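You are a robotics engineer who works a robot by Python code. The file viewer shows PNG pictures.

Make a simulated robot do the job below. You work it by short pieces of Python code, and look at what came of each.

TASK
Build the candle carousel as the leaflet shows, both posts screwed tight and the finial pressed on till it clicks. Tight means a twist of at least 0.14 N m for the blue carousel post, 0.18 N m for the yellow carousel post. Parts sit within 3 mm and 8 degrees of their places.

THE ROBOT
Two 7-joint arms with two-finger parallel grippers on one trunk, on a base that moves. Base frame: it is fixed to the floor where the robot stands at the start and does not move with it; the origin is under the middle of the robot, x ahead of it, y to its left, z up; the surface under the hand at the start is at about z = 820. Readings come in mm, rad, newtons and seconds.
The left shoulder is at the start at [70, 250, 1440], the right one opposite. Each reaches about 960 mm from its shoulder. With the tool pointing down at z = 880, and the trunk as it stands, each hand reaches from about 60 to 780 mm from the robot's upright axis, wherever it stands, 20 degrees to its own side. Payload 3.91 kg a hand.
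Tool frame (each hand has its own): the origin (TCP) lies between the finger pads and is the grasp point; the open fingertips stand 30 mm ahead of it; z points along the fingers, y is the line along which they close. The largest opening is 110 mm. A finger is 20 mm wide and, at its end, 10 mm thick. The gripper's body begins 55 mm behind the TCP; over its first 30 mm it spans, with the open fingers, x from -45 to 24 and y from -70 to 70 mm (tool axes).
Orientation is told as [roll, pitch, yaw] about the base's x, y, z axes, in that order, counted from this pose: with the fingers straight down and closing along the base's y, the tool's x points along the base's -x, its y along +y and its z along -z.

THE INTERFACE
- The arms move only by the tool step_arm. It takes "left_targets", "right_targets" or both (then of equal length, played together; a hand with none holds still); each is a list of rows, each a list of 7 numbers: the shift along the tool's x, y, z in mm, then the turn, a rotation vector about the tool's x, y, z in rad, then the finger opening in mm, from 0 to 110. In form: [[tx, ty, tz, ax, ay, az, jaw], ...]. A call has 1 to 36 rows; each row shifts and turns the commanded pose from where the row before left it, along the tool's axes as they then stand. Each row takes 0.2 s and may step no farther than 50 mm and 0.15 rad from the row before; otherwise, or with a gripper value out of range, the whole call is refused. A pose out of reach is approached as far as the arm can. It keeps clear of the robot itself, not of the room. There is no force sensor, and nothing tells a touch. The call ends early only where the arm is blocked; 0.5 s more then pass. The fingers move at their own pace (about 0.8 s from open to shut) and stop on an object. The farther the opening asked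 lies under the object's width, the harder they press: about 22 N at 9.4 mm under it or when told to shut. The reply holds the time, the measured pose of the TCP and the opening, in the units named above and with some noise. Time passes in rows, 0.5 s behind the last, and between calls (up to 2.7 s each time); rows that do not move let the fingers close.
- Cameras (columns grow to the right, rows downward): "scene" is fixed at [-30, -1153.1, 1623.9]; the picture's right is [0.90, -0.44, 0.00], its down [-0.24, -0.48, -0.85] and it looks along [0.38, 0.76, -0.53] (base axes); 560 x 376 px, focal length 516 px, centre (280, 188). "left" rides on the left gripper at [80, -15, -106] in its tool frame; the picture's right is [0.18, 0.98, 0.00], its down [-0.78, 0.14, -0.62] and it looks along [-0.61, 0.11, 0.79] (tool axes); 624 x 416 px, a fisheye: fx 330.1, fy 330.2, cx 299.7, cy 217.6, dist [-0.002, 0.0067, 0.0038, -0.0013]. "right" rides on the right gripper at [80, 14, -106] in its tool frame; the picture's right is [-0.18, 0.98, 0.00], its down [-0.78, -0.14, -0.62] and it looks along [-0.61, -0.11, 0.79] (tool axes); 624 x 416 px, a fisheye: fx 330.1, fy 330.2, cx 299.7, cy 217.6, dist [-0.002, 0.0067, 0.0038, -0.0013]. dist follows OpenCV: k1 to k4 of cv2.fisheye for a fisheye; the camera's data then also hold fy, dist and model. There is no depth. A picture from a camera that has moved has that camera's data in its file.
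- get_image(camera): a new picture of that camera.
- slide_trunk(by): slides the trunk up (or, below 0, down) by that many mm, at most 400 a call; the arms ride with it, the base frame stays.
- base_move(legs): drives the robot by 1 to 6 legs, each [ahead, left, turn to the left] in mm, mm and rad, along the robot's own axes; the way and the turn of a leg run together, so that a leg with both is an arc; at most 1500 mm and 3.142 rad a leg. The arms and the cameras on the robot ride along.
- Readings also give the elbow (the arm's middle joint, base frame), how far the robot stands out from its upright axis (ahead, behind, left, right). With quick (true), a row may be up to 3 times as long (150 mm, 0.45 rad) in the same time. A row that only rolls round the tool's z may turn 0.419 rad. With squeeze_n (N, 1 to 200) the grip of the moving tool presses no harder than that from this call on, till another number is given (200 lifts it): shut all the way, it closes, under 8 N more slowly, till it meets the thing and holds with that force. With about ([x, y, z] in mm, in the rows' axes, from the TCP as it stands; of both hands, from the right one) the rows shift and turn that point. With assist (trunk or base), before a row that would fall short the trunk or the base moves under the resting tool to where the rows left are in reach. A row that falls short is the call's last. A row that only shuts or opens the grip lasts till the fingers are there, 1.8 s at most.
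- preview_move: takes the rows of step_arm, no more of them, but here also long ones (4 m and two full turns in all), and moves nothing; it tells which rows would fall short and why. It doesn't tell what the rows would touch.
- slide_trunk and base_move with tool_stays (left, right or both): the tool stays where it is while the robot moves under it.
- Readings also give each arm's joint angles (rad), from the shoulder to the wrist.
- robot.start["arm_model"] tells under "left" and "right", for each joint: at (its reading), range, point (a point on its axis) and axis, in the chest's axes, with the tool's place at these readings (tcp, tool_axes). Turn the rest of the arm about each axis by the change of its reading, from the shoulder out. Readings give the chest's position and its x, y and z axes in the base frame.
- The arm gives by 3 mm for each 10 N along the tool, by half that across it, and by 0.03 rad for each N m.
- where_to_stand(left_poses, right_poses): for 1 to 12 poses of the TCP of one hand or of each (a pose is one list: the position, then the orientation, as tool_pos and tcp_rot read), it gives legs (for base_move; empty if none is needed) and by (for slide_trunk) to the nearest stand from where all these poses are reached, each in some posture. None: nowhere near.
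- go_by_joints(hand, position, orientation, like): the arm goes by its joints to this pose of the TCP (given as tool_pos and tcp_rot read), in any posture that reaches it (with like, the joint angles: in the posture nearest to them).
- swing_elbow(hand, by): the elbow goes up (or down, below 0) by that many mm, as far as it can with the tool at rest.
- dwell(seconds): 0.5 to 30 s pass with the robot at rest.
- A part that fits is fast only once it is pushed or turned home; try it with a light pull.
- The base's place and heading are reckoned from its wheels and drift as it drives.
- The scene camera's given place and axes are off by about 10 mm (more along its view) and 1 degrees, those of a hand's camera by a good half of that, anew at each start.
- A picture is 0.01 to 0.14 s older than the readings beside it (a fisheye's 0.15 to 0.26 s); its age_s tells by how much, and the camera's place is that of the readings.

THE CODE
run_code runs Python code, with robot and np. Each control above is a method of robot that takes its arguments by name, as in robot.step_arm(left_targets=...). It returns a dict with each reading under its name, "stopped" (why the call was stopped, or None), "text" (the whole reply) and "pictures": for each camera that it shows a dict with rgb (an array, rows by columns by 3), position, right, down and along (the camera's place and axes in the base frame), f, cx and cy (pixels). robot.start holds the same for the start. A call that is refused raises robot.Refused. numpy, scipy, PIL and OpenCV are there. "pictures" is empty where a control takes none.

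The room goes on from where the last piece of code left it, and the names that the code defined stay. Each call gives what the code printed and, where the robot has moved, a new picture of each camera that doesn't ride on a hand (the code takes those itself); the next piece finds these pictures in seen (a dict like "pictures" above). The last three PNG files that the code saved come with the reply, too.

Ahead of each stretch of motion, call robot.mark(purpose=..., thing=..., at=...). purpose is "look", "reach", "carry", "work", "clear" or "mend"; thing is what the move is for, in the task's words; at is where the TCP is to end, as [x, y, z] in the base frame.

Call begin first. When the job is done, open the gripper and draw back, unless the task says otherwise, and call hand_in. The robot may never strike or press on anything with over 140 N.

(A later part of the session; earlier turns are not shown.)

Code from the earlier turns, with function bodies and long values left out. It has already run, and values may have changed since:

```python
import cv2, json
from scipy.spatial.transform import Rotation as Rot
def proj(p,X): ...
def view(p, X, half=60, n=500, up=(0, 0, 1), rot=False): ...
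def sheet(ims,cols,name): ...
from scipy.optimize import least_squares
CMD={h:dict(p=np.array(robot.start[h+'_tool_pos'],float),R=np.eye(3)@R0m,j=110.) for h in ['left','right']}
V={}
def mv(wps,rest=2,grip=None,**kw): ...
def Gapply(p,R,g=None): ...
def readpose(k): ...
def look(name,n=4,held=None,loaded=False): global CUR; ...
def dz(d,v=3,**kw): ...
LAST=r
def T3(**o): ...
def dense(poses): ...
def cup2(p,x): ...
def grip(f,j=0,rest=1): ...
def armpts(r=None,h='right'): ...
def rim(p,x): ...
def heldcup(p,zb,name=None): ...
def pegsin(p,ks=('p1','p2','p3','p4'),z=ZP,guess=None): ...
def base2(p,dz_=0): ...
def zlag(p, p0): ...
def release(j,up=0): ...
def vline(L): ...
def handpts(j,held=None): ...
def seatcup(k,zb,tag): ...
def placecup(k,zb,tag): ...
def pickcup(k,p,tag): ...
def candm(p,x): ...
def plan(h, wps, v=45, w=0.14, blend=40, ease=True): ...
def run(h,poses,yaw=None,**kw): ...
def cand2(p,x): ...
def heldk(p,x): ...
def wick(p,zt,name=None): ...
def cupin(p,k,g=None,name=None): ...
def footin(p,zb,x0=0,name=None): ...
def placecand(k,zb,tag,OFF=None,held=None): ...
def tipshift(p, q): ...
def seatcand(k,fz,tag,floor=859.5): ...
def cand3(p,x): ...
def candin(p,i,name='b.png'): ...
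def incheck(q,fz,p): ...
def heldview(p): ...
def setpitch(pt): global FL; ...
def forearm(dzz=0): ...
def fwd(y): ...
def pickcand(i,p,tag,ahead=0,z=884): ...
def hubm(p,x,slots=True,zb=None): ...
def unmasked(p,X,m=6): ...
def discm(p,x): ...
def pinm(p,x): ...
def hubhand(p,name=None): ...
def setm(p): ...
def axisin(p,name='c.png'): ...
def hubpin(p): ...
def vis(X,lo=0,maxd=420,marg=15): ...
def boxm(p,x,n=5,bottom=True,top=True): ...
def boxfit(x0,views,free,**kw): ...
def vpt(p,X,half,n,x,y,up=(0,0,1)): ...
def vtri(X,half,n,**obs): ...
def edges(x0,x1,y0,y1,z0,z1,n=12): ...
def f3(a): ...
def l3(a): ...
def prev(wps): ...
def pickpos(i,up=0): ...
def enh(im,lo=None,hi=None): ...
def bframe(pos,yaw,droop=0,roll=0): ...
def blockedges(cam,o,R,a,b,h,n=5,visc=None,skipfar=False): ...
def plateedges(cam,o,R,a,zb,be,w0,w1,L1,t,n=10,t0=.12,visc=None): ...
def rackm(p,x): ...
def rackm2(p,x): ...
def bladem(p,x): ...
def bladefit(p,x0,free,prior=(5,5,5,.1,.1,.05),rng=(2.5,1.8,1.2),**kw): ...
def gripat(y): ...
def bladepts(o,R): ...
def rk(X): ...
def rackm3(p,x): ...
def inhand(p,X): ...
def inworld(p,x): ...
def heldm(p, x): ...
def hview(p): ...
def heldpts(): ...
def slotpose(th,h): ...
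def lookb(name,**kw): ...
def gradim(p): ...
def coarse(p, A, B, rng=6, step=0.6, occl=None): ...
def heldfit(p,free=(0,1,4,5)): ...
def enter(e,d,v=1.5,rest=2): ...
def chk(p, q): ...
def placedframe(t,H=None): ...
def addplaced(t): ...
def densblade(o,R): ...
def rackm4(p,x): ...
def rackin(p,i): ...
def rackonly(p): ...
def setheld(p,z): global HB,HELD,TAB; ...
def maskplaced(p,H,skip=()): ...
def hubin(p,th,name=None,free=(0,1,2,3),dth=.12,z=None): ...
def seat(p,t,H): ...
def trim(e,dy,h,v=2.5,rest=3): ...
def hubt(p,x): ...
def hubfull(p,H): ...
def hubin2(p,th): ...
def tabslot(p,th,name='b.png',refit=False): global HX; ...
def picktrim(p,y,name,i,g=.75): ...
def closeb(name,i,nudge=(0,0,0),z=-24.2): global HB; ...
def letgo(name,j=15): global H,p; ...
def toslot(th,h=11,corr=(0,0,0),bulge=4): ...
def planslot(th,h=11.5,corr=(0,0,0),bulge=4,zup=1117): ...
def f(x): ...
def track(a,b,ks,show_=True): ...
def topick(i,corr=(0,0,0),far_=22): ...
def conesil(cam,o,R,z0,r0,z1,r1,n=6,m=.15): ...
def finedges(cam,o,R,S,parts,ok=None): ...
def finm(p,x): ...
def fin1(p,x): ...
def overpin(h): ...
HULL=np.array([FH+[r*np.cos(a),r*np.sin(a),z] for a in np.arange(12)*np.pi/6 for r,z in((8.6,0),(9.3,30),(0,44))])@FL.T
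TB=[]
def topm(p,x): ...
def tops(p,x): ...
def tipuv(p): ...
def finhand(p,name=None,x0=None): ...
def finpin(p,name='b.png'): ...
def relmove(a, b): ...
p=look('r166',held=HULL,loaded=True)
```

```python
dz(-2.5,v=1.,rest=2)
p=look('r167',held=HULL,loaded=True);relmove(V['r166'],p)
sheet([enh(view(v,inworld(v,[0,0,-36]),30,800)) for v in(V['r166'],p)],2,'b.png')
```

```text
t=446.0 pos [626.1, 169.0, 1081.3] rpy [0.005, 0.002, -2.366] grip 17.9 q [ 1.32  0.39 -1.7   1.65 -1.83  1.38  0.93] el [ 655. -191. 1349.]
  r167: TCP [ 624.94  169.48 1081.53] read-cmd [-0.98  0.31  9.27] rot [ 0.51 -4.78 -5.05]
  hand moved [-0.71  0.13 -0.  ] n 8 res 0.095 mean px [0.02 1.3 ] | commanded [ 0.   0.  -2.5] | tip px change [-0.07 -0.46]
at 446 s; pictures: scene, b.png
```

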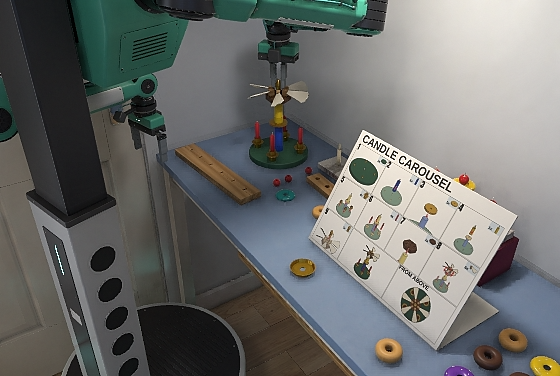

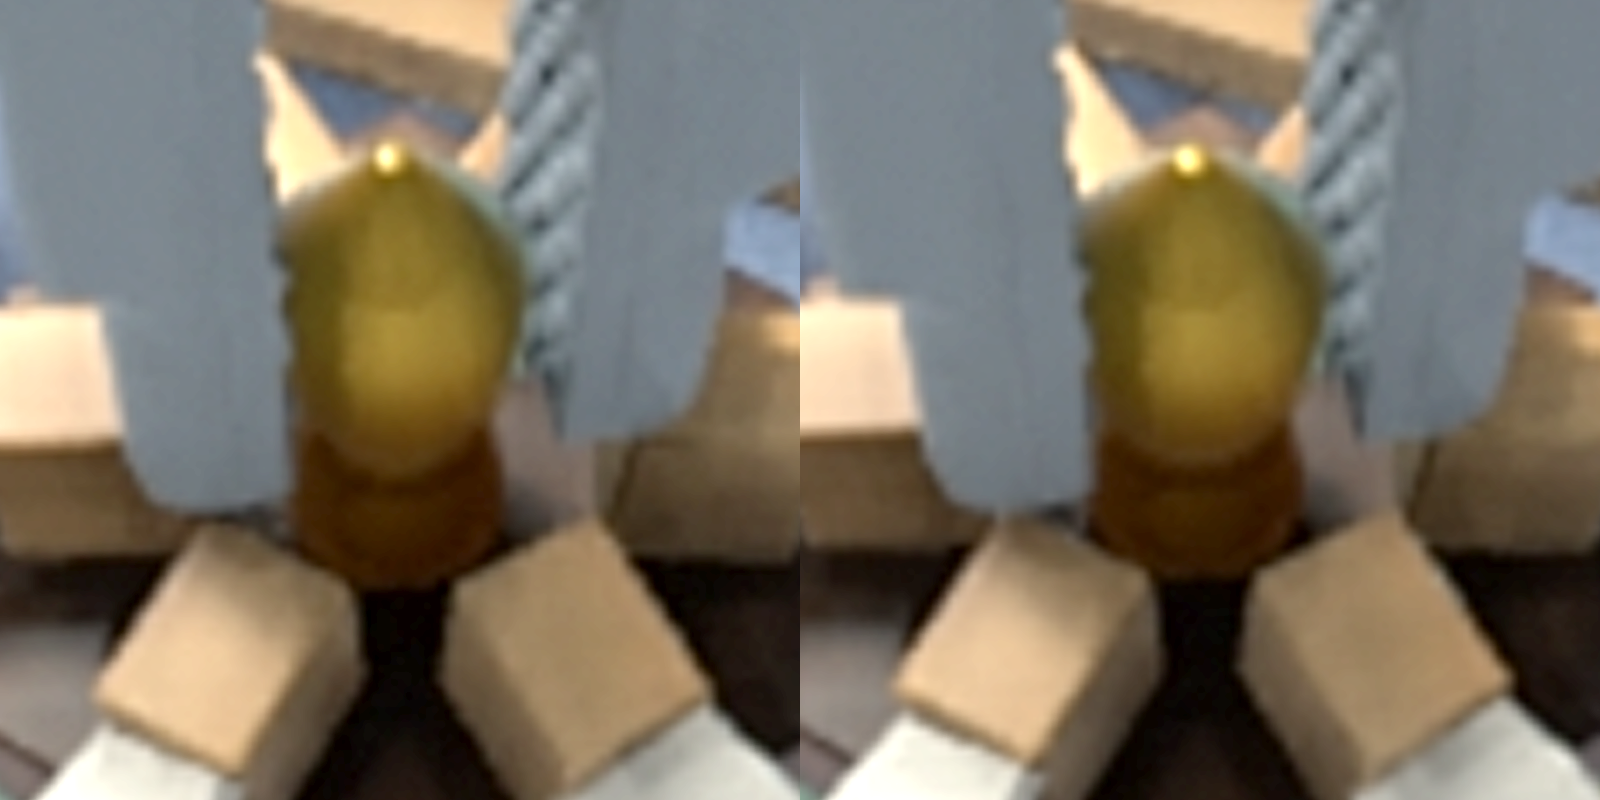

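```python
robot.mark(purpose='work',thing='finial',at=[626,168.5,1083])
dz(8.7,v=4,rest=2)
p=look('r168',held=HULL,loaded=True)
relmove(V['r167'],p); relmove(V['r164'],p)
finpin(p)
print(LAST['right_tool_pos'],LAST['right_tcp_rot'],LAST['right_grip_width'])
```

```text
t=447.2 pos [626.2, 168.5, 1081.4] rpy [0.003, 0.002, -2.366] grip 17.9 q [ 1.32  0.39 -1.7   1.66 -1.83  1.38  0.93] el [ 655. -192. 1350.]
  r168: TCP [ 626.21  168.69 1080.79] read-cmd [ 0.27 -0.49 -0.18] rot [ 1.51 -3.79 -4.1 ]
  hand moved [-0.08  0.05  0.09] n 9 res 0.069 mean px [-0.06  0.09] | commanded [0.  0.  8.7] | tip px change [0.11 0.01]
  hand moved [-0.76  0.11 -0.53] n 8 res 0.118 mean px [0.05 1.62] | commanded [0.  0.  0.2] | tip px change [ 0.29 -0.79]
  landmarks [-0.91 -0.99 -0.06] foot in hand [  1.09  -0.22 -51.8 ] tip px [297.92 203.71] | pin in hand [  2.37  -0.14 -41.64] height over tip -10.15 | hand minus cmd [ 1.18  0.5  -0.11]
[626.2, 168.5, 1081.4] [0.003, 0.002, -2.366] 17.9
at 447 s; pictures: scene, b.png
```

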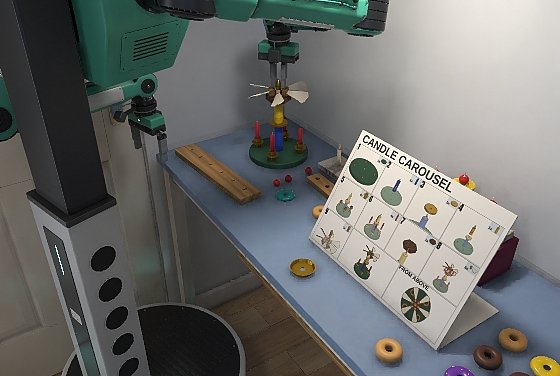

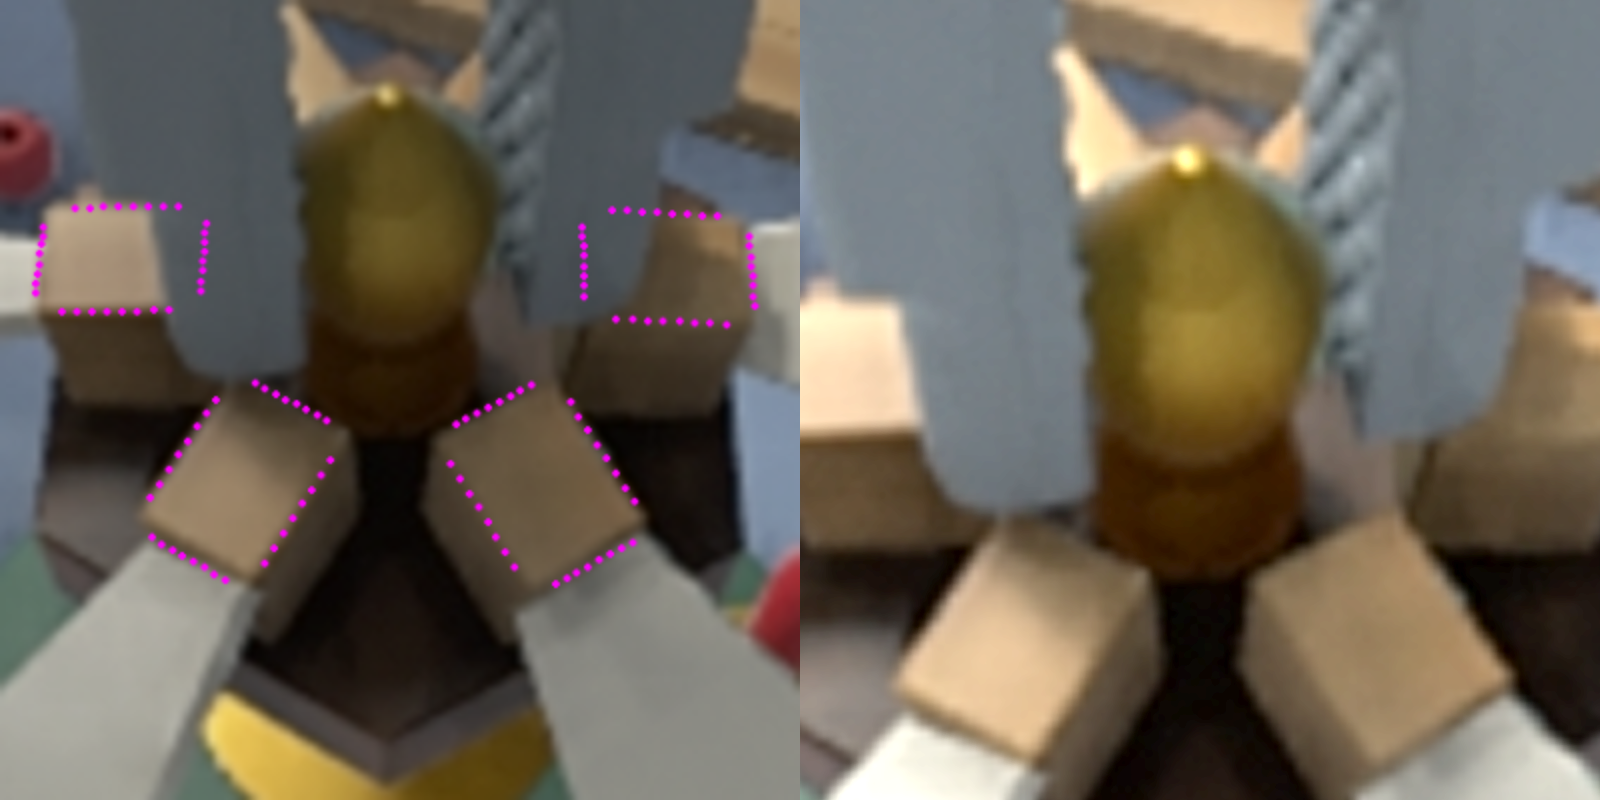

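```python
dz(2.0,v=3,rest=2)
p=look('r169',held=HULL,loaded=True)
relmove(V['r168'],p)
finpin(p)
print(LAST['right_tool_pos'],LAST['right_tcp_rot'],LAST['right_grip_width'])
```

```text
t=447.9 pos [626.1, 168.7, 1081.4] rpy [0.003, 0.002, -2.366] grip 17.9 q [ 1.32  0.39 -1.7   1.66 -1.83  1.38  0.94] el [ 652. -192. 1351.]
  r169: TCP [ 626.11  168.85 1080.8 ] read-cmd [ 0.18 -0.34 -2.16] rot [ 0.96 -3.95 -4.34]
  hand moved [ 0.05 -0.02 -0.1 ] n 8 res 0.038 mean px [ 0.01 -0.01] | commanded [0. 0. 2.] | tip px change [-0.06 -0.01]
  landmarks [-1.   -0.87 -0.09] foot in hand [  0.95  -0.23 -51.8 ] tip px [297.86 203.7 ] | pin in hand [  2.38  -0.13 -41.69] height over tip -10.11 | hand minus cmd [ 1.17  0.53 -2.07]
[626.1, 168.7, 1081.4] [0.003, 0.002, -2.366] 17.9
at 448 s; pictures: scene, b.png
```

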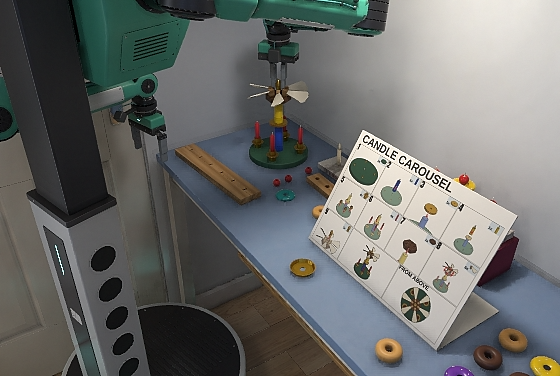

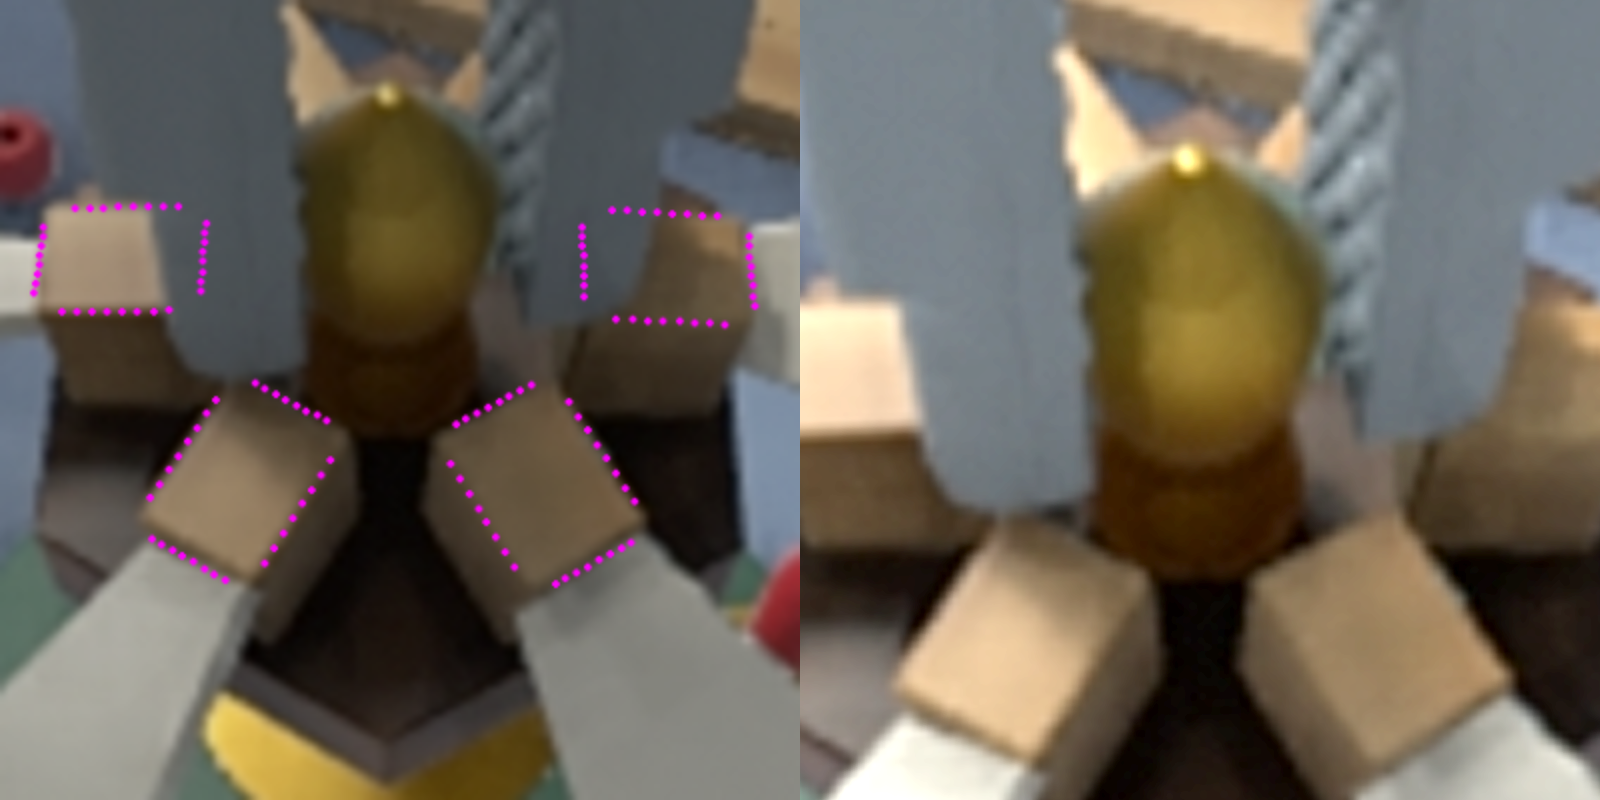

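```python
dz(3.5,v=4,rest=2,squeeze_n=3)
p=look('r170',held=HULL,loaded=True)
relmove(V['r169'],p)
finpin(p)
print(LAST['right_tool_pos'],LAST['right_tcp_rot'],LAST['right_grip_width'])
```

```text
t=448.7 pos [626.4, 168.8, 1087.7] rpy [0.003, 0.0, -2.366] grip 18.6 q [ 1.33  0.39 -1.69  1.67 -1.82  1.39  0.93] el [ 653. -194. 1351.]
  r170: TCP [ 625.84  168.63 1087.32] read-cmd [-0.1  -0.57  0.86] rot [ 0.75 -2.59 -5.44]
  hand moved [ 1.17 -0.09  5.86] n 8 res 0.092 mean px [-0.16 -7.54] | commanded [0.  0.  3.5] | tip px change [-0.23  0.76]
  landmarks [-0.37 -0.39  0.57] foot in hand [  0.2   -0.18 -51.8 ] tip px [297.63 204.46] | pin in hand [  1.2    0.02 -47.56] height over tip -4.25 | hand minus cmd [ 0.27 -0.18  0.29]
[626.4, 168.8, 1087.7] [0.003, 0.0, -2.366] 18.6
at 449 s; pictures: scene, b.png
```

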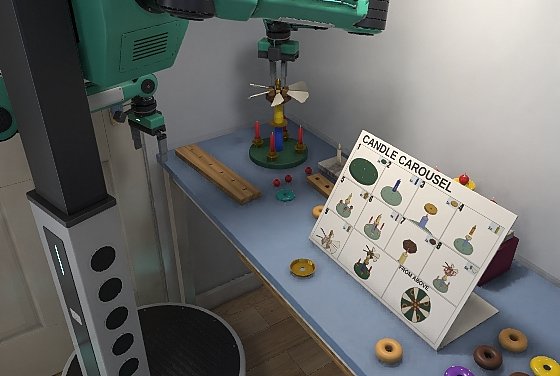

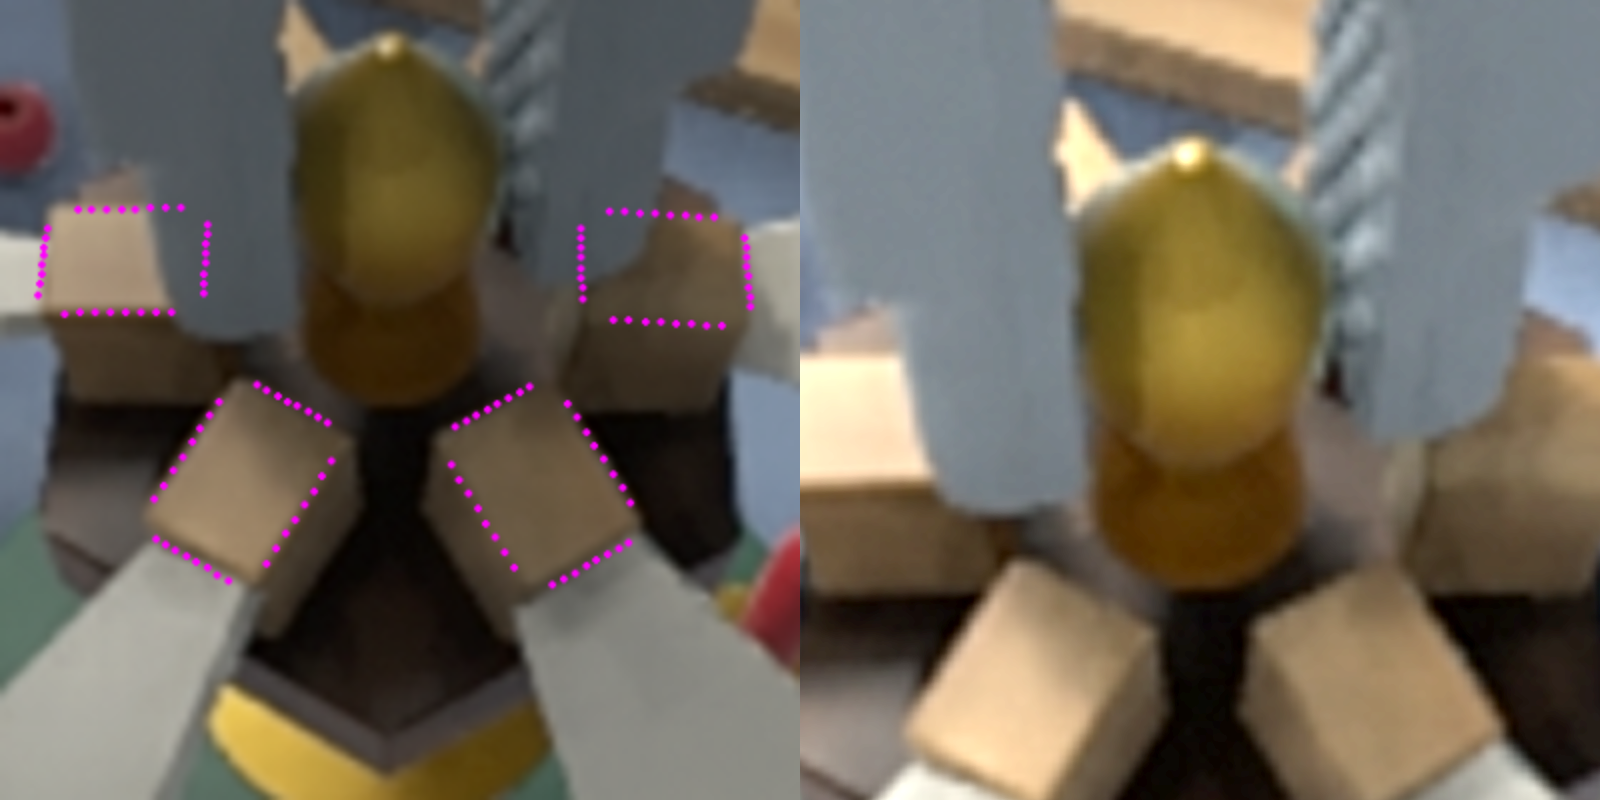

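```python
names=[f'r{i}' for i in range(157,171)]
prev=None
for n in names:
    if n not in V: continue
    p=V[n];a,A=readpose(n);c,C=Gapply(*p['cmd'])
    print(n,'cmd',np.round(p['cmd'][0],2),'read-cmd',np.round(a-c,2),'rot',np.round(Rot.from_matrix(A@C.T).as_rotvec()*1000,1),'jaw',p['jaw'],'tip',np.round(tipuv(p),2))
    if prev is not None:
        try: relmove(prev,p)
        except Exception as e: print('  ',e)
    prev=p
```

```text
r157 cmd [ 387.72 -157.05  873.19] read-cmd [-2.96 -0.09 -0.6 ] rot [ 0.7  6.5 -4.2] jaw 18.2 tip [297.11 203.13]
r158 cmd [ 627.77  168.26 1115.36] read-cmd [ 0.85 -1.05 -0.79] rot [-0.4 -1.5 -4.6] jaw 18.2 tip [298.12 203.59]
  hand moved [-0.  0. -0.] n 15 res 0.0 mean px [0. 0.] | commanded [240.05 325.31 242.17] | tip px change [1.01 0.46]
r159 cmd [ 626.75  168.47 1096.93] read-cmd [-1.04  0.03  0.29] rot [-1.  -0.6 -4.1] jaw 18.2 tip [297.99 203.49]
   'NoneType' object is not subscriptable
r160 cmd [ 626.64  168.08 1095.73] read-cmd [-0.1  -0.62  0.11] rot [-0.9 -0.9 -4.1] jaw 18.2 tip [297.83 203.48]
  hand moved [ 0.07  0.08 -0.75] n 12 res 0.127 mean px [-0.22  0.39] | commanded [-0.11 -0.39 -1.2 ] | tip px change [-0.16 -0.  ]
r161 cmd [ 626.61  167.84 1089.33] read-cmd [-0.89  0.17 -0.71] rot [ 0.1 -2.  -3.6] jaw 18.2 tip [297.6  204.49]
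  hand moved [ 0.36 -0.12 -7.27] n 12 res 0.233 mean px [0.25 4.95] | commanded [-0.04 -0.25 -6.4 ] | tip px change [-0.23  1.  ]
r162 cmd [ 627.1   168.33 1086.33] read-cmd [-1.   -0.82 -0.18] rot [-0.7 -2.1 -4.1] jaw 18.2 tip [297.61 204.5 ]
  hand moved [-0.19 -0.06 -1.81] n 11 res 0.158 mean px [0.04 2.07] | commanded [ 0.5   0.49 -3.  ] | tip px change [0.01 0.01]
r163 cmd [ 627.1   168.33 1086.33] read-cmd [-0.87 -0.48 -0.21] rot [-0.7 -1.2 -4. ] jaw 17.9 tip [297.67 204.48]
  hand moved [-0.27 -0.17  0.09] n 10 res 0.143 mean px [0.46 0.38] | commanded [0. 0. 0.] | tip px change [ 0.05 -0.02]
r164 cmd [ 627.1   168.33 1083.33] read-cmd [ 0.25 -0.46  0.07] rot [-1.5 -1.3 -3.9] jaw 17.9 tip [297.63 204.51]
  hand moved [ 0.04  0.36 -3.08] n 10 res 0.163 mean px [-0.86  2.91] | commanded [ 0.  0. -3.] | tip px change [-0.04  0.03]
r165 cmd [ 627.1   168.33 1080.33] read-cmd [ 0.23 -0.34  3.04] rot [-1.3 -1.5 -3.9] jaw 17.9 tip [297.62 204.46]
  hand moved [ 0.07 -0.01 -0.15] n 8 res 0.028 mean px [-0.02 -0.  ] | commanded [ 0.  0. -3.] | tip px change [-0.01 -0.05]
r166 cmd [ 627.1   168.33 1077.33] read-cmd [-0.83  0.17  6.43] rot [-0.5 -2.5 -4.9] jaw 17.9 tip [297.88 204.16]
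  hand moved [-0.1  -0.03 -0.2 ] n 8 res 0.089 mean px [0.12 0.3 ] | commanded [ 0.  0. -3.] | tip px change [ 0.26 -0.29]
r167 cmd [ 627.1   168.33 1074.83] read-cmd [-0.98  0.31  9.27] rot [ 0.5 -4.8 -5.1] jaw 17.9 tip [297.81 203.71]
  hand moved [-0.71  0.13 -0.  ] n 8 res 0.095 mean px [0.02 1.3 ] | commanded [ 0.   0.  -2.5] | tip px change [-0.07 -0.46]
r168 cmd [ 627.1   168.33 1083.53] read-cmd [ 0.27 -0.49 -0.18] rot [ 1.5 -3.8 -4.1] jaw 17.9 tip [297.92 203.71]
  hand moved [-0.08  0.05  0.09] n 9 res 0.069 mean px [-0.06  0.09] | commanded [0.  0.  8.7] | tip px change [0.11 0.01]
r169 cmd [ 627.1   168.33 1085.53] read-cmd [ 0.18 -0.34 -2.16] rot [ 1.  -4.  -4.3] jaw 17.9 tip [297.86 203.7 ]
  hand moved [ 0.05 -0.02 -0.1 ] n 8 res 0.038 mean px [ 0.01 -0.01] | commanded [0. 0. 2.] | tip px change [-0.06 -0.01]
r170 cmd [ 627.1   168.33 1089.03] read-cmd [-0.1  -0.57  0.86] rot [ 0.7 -2.6 -5.4] jaw 18.6 tip [297.63 204.46]
  hand moved [ 1.17 -0.09  5.86] n 8 res 0.092 mean px [-0.16 -7.54] | commanded [0.  0.  3.5] | tip px change [-0.23  0.76]
at 449 s; pictures: none, as the robot has not moved
```

```python
def crop(p,box=(130,90,490,380),s=2.6):
    x0,y0,x1,y1=box
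    return cv2.resize(np.clip(p['rgbf'][y0:y1,x0:x1]*1.4,0,255).astype(np.uint8),None,fx=s,fy=s,interpolation=cv2.INTER_CUBIC)
def dif(a,b,box=(130,90,490,380),s=2.6):
    x0,y0,x1,y1=box
    A=a['rgbf']/np.median(a['rgbf']);B=b['rgbf']/np.median(b['rgbf'])
    d=np.clip(128+(B-A)[y0:y1,x0:x1]*400,0,255).astype(np.uint8)
    return cv2.resize(d,None,fx=s,fy=s,interpolation=cv2.INTER_CUBIC)
sheet([crop(V['r164']),dif(V['r164'],V['r165']),dif(V['r165'],V['r166']),dif(V['r167'],V['r169'])],2,'a.png')
```

```text
at 449 s; pictures: a.png
```

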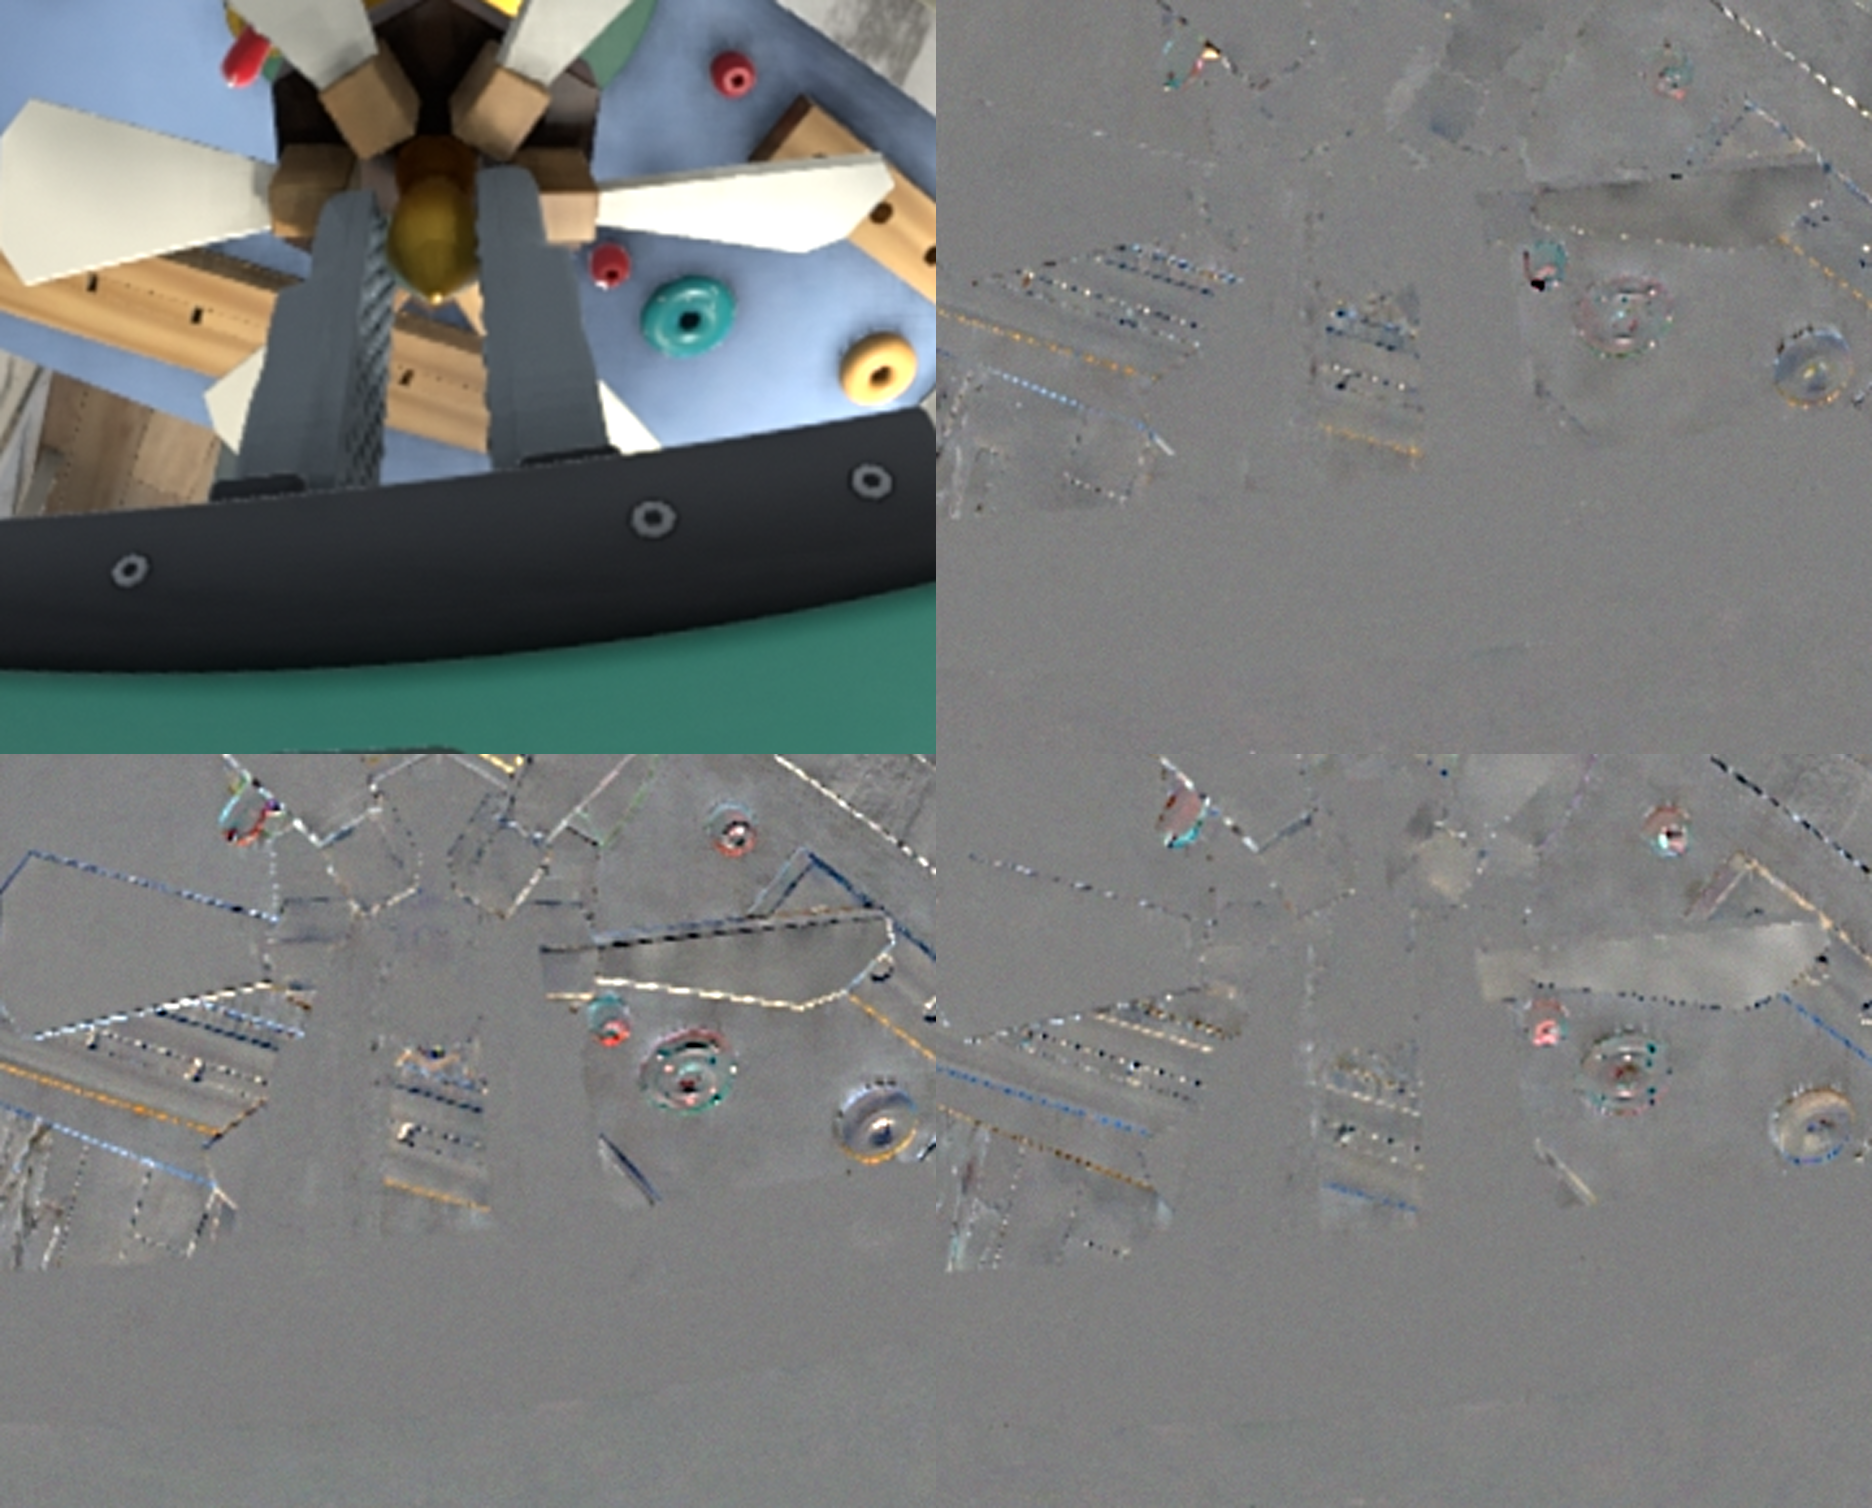

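```python
robot.mark(purpose='work',thing='finial',at=[626.5,169,1105])
c=CMD['right']['p'].copy()
mv([(c+[0,0,8],None,None),(c+[.5,.49,18],None,None)],v=7,blend=2,rest=2)
p=look('r171',held=HULL)
relmove(V['r170'],p)
finpin(p)
print(LAST['right_tool_pos'],LAST['right_tcp_rot'],LAST['right_grip_width'])
```

```text
t=450.1 pos [626.3, 169.1, 1104.4] rpy [0.003, 0.002, -2.366] grip 18.6 q [ 1.35  0.4  -1.67  1.68 -1.8   1.41  0.94] el [ 658. -198. 1359.]
  r171: TCP [ 625.97  169.15 1104.24] read-cmd [-0.68 -0.81 -0.31] rot [ 0.69 -2.67 -4.29]
  hand moved [-1.37  0.16 18.92] n 11 res 0.393 mean px [  3.02 -20.13] | commanded [ 0.5   0.49 18.  ] | tip px change [0.07 0.06]
Traceback (most recent call last):
  File "code217", line 6, in <module>
    finpin(p)
    ~~~~~~^^^
  File "code206", line 5, in finpin
    s,d=coarse(p,*tops(p,np.zeros(3)),rng=4,step=.4);x=efit(tops,np.r_[d,0],[p],rng=(2,1.5,1.2),thr=2,prior=[3,3,1],quiet=True);im=efit.ims[0]
                                                       ~~~~^^^^^^^^^^^^^^^^^^^^^^^^^^^^^^^^^^^^^^^^^^^^^^^^^^^^^^^^^^^^^^^^^^^^
  File "code19", line 48, in efit
    im=crop(p,u0,v0,u0+2*h,v0+2*h,max(2,int(np.ceil(400/(2*h)))),marks=a,step=1000,gam=.8);ims.append(cv2.resize(np.rot90(im,2).copy(),(400,400),interpolation=cv2.INTER_AREA))
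TypeError: crop() got an unexpected keyword argument 'marks'
at 450 s; pictures: scene
```

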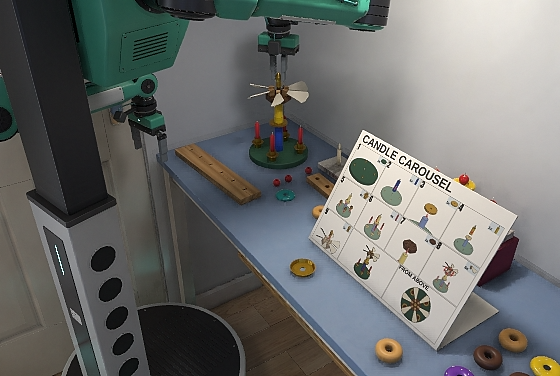

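```python
import linecache,re
hits=[]
for k in list(linecache.cache):
    if k.startswith('code'):
        src=''.join(linecache.getlines(k))
        if re.search(r'^def crop\(',src,re.M): hits.append(k)
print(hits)
for k in hits:
    src=''.join(linecache.getlines(k))
    import ast
    for node in ast.parse(src).body:
        if isinstance(node,ast.FunctionDef) and node.name in('crop','dif'):
            print(k);print(ast.get_source_segment(src,node))
```

```text
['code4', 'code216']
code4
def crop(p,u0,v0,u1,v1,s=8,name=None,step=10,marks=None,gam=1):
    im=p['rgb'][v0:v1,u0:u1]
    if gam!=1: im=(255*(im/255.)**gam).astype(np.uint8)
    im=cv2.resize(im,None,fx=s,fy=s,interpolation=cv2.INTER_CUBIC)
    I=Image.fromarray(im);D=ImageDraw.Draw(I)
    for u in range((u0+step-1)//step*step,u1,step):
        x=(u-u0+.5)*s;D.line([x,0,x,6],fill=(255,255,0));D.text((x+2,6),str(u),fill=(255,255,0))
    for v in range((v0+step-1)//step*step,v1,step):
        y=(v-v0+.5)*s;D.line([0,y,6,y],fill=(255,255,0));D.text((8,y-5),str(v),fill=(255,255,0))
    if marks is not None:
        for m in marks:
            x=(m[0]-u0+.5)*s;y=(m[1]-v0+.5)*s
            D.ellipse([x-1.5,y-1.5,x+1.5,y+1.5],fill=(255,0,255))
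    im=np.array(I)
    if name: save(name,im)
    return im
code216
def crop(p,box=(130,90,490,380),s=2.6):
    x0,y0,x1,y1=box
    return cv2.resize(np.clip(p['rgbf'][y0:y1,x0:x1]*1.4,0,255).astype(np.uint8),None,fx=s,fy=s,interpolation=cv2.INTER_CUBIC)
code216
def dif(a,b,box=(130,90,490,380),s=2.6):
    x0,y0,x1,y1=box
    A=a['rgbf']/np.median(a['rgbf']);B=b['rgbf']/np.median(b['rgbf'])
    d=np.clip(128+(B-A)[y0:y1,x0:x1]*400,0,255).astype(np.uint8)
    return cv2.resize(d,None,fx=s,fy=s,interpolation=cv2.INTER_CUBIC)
at 450 s; pictures: none, as the robot has not moved
```

```python
src=''.join(linecache.getlines('code4'))
for node in ast.parse(src).body:
    if isinstance(node,ast.FunctionDef) and node.name=='crop': exec(ast.get_source_segment(src,node),globals())
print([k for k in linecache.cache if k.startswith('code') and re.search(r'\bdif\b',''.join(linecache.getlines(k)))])
p=V['r171'];finpin(p)
for n in ['r158','r159','r160','r161','r163','r164','r168','r170']:
    print(n,end='');finpin(V[n],name=None)
finpin(p)
```

```text
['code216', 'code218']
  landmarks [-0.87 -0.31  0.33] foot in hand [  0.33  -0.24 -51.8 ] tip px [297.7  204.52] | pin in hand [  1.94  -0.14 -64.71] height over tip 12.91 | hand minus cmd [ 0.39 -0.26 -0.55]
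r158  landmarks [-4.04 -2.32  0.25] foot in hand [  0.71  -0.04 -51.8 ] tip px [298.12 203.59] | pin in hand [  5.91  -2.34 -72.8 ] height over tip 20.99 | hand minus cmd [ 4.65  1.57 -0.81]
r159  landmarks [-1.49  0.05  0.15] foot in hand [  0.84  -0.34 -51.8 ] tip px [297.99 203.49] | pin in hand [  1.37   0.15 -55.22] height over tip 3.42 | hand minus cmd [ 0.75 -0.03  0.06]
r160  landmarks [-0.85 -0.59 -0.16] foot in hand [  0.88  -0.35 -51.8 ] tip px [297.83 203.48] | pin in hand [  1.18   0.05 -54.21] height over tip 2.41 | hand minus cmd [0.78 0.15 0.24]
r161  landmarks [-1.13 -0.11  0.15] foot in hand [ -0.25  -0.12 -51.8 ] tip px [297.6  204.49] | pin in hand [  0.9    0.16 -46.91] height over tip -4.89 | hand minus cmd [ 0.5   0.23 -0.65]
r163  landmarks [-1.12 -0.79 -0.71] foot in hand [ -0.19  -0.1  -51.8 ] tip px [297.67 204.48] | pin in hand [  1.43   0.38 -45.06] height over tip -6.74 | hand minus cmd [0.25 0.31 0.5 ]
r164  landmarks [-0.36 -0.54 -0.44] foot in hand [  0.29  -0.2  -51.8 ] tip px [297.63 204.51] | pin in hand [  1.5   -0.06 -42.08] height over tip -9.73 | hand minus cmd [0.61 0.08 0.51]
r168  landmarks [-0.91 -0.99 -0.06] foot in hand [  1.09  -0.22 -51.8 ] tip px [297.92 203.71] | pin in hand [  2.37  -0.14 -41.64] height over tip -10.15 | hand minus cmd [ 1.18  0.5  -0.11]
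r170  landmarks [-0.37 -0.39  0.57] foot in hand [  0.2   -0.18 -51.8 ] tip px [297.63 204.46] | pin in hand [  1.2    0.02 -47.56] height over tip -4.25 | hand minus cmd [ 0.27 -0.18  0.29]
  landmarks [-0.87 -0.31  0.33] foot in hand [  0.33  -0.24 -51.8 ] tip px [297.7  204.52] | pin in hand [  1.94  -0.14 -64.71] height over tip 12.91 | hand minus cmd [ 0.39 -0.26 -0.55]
at 450 s; pictures: b.png
```

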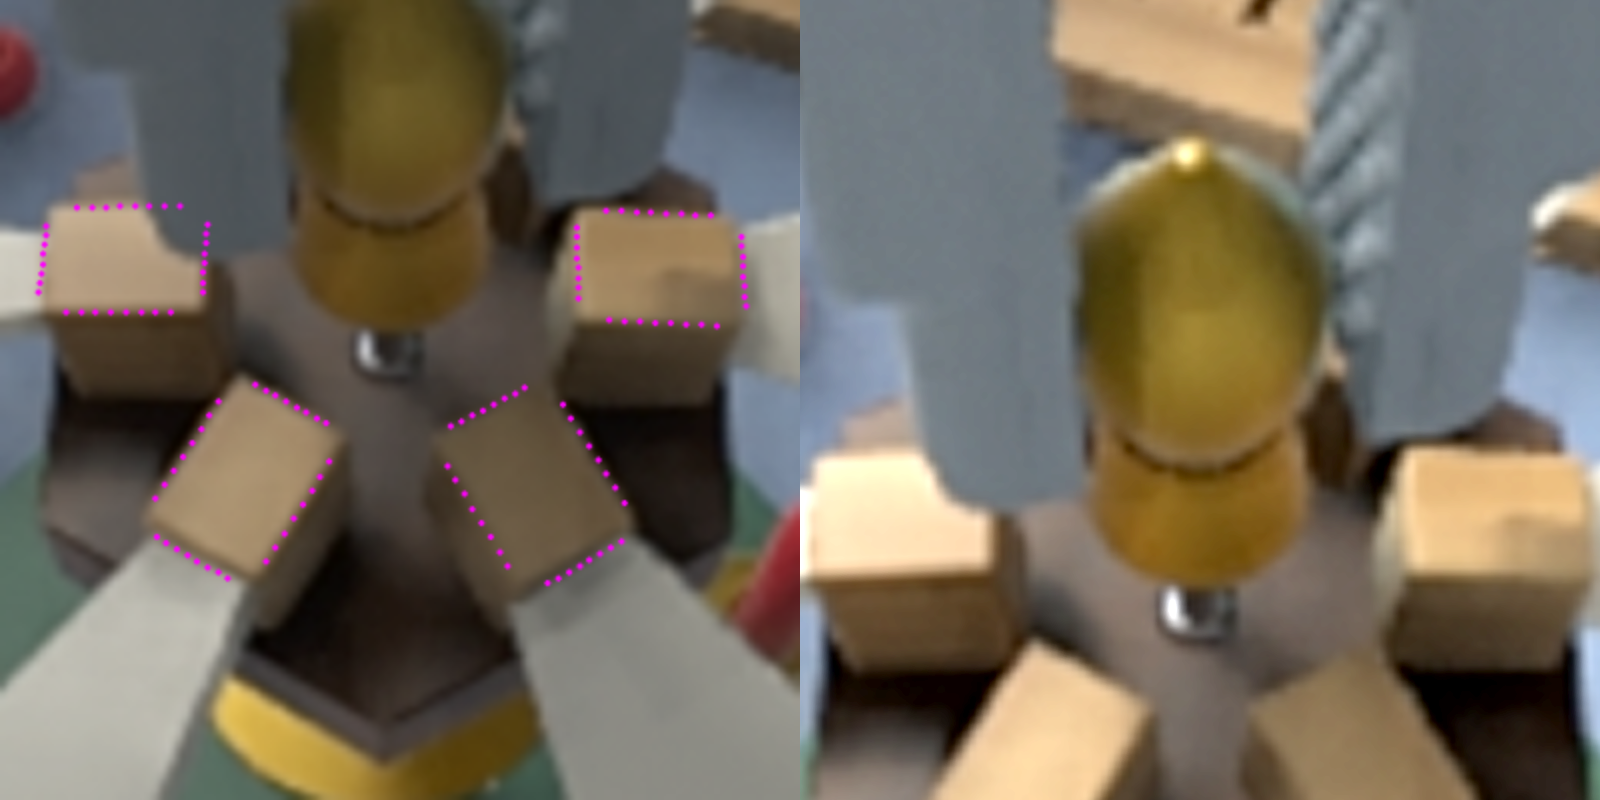

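```python
robot.mark(purpose='work',thing='finial',at=[626.3,169,1081])
c=CMD['right']['p'].copy()
mv([([c[0]+.15,c[1]+.15,1087.6],None,None)],v=5,rest=2)
p=look('r172',held=HULL,loaded=True)
relmove(V['r168'],p)
finpin(p)
print(LAST['right_tool_pos'],LAST['right_tcp_rot'],LAST['right_grip_width'])
```

```text
t=451.8 pos [625.4, 168.7, 1085.5] rpy [0.003, 0.002, -2.366] grip 18.6 q [ 1.33  0.39 -1.69  1.66 -1.82  1.39  0.93] el [ 656. -194. 1347.]
  r172: TCP [ 625.07  169.02 1085.23] read-cmd [-1.52 -0.81  0.19] rot [ 1.33 -3.29 -4.76]
  hand moved [ 0.63 -0.12  3.17] n 8 res 0.168 mean px [ 0.26 -4.06] | commanded [0.65 0.64 4.07] | tip px change [-0.26  0.74]
  landmarks [-1.48 -0.45  0.91] foot in hand [  0.18  -0.23 -51.8 ] tip px [297.66 204.45] | pin in hand [  1.8    0.1  -45.12] height over tip -6.68 | hand minus cmd [-0.04 -0.36 -0.71]
[625.4, 168.7, 1085.5] [0.003, 0.002, -2.366] 18.6
at 452 s; pictures: scene, b.png
```

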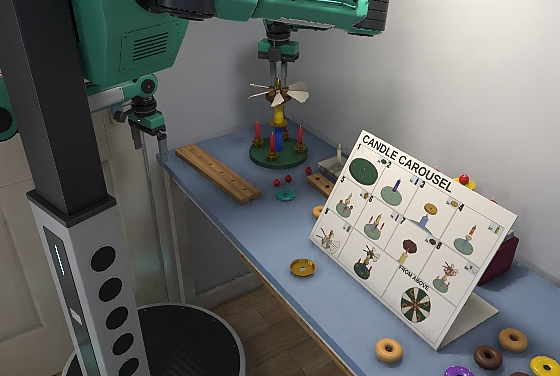

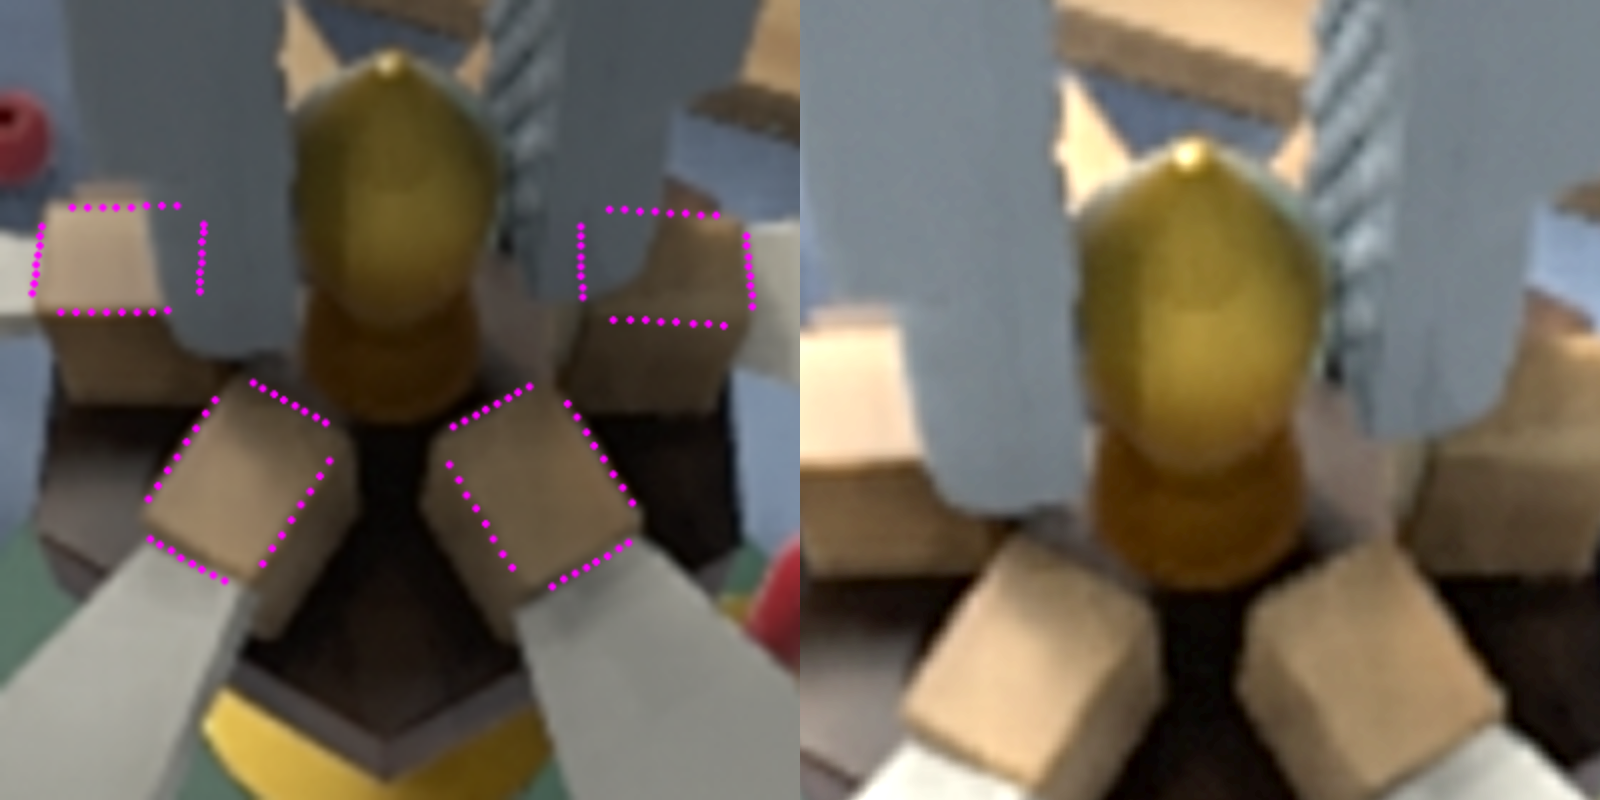

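```python
k=173;prev=V['r172']
for i in range(4):
    dz(-1.1,rest=1)
    p=look(f'r{k}',held=HULL,loaded=True);k+=1
    relmove(prev,p);relmove(V['r168'],p)
    prev=p
    a,A=readpose(f'r{k-1}');c,C=Gapply(*p['cmd'])
    if (a-c)[2]>1.0: break
finpin(p)
```

```text
t=452.3 pos [625.7, 169.1, 1085.5] rpy [0.003, 0.0, -2.366] grip 18.6 q [ 1.33  0.39 -1.69  1.66 -1.82  1.39  0.93] el [ 651. -192. 1350.]
  r173: TCP [ 625.35  169.43 1085.21] read-cmd [-1.24 -0.4   1.28] rot [ 0.17 -2.43 -4.86]
  hand moved [-0.3  -0.    0.24] n 10 res 0.132 mean px [0.12 0.33] | commanded [ 0.   0.  -1.1] | tip px change [0.   0.03]
  hand moved [ 0.36 -0.16  3.41] n 8 res 0.06 mean px [ 0.36 -3.87] | commanded [0.65 0.64 2.97] | tip px change [-0.26  0.77]
  landmarks [-1.43 -0.28  0.81] foot in hand [  0.25  -0.22 -51.8 ] tip px [297.67 204.49] | pin in hand [  2.07   0.1  -45.2 ] height over tip -6.60 | hand minus cmd [ 0.2  -0.12  0.47]
at 452 s; pictures: scene, b.png
```

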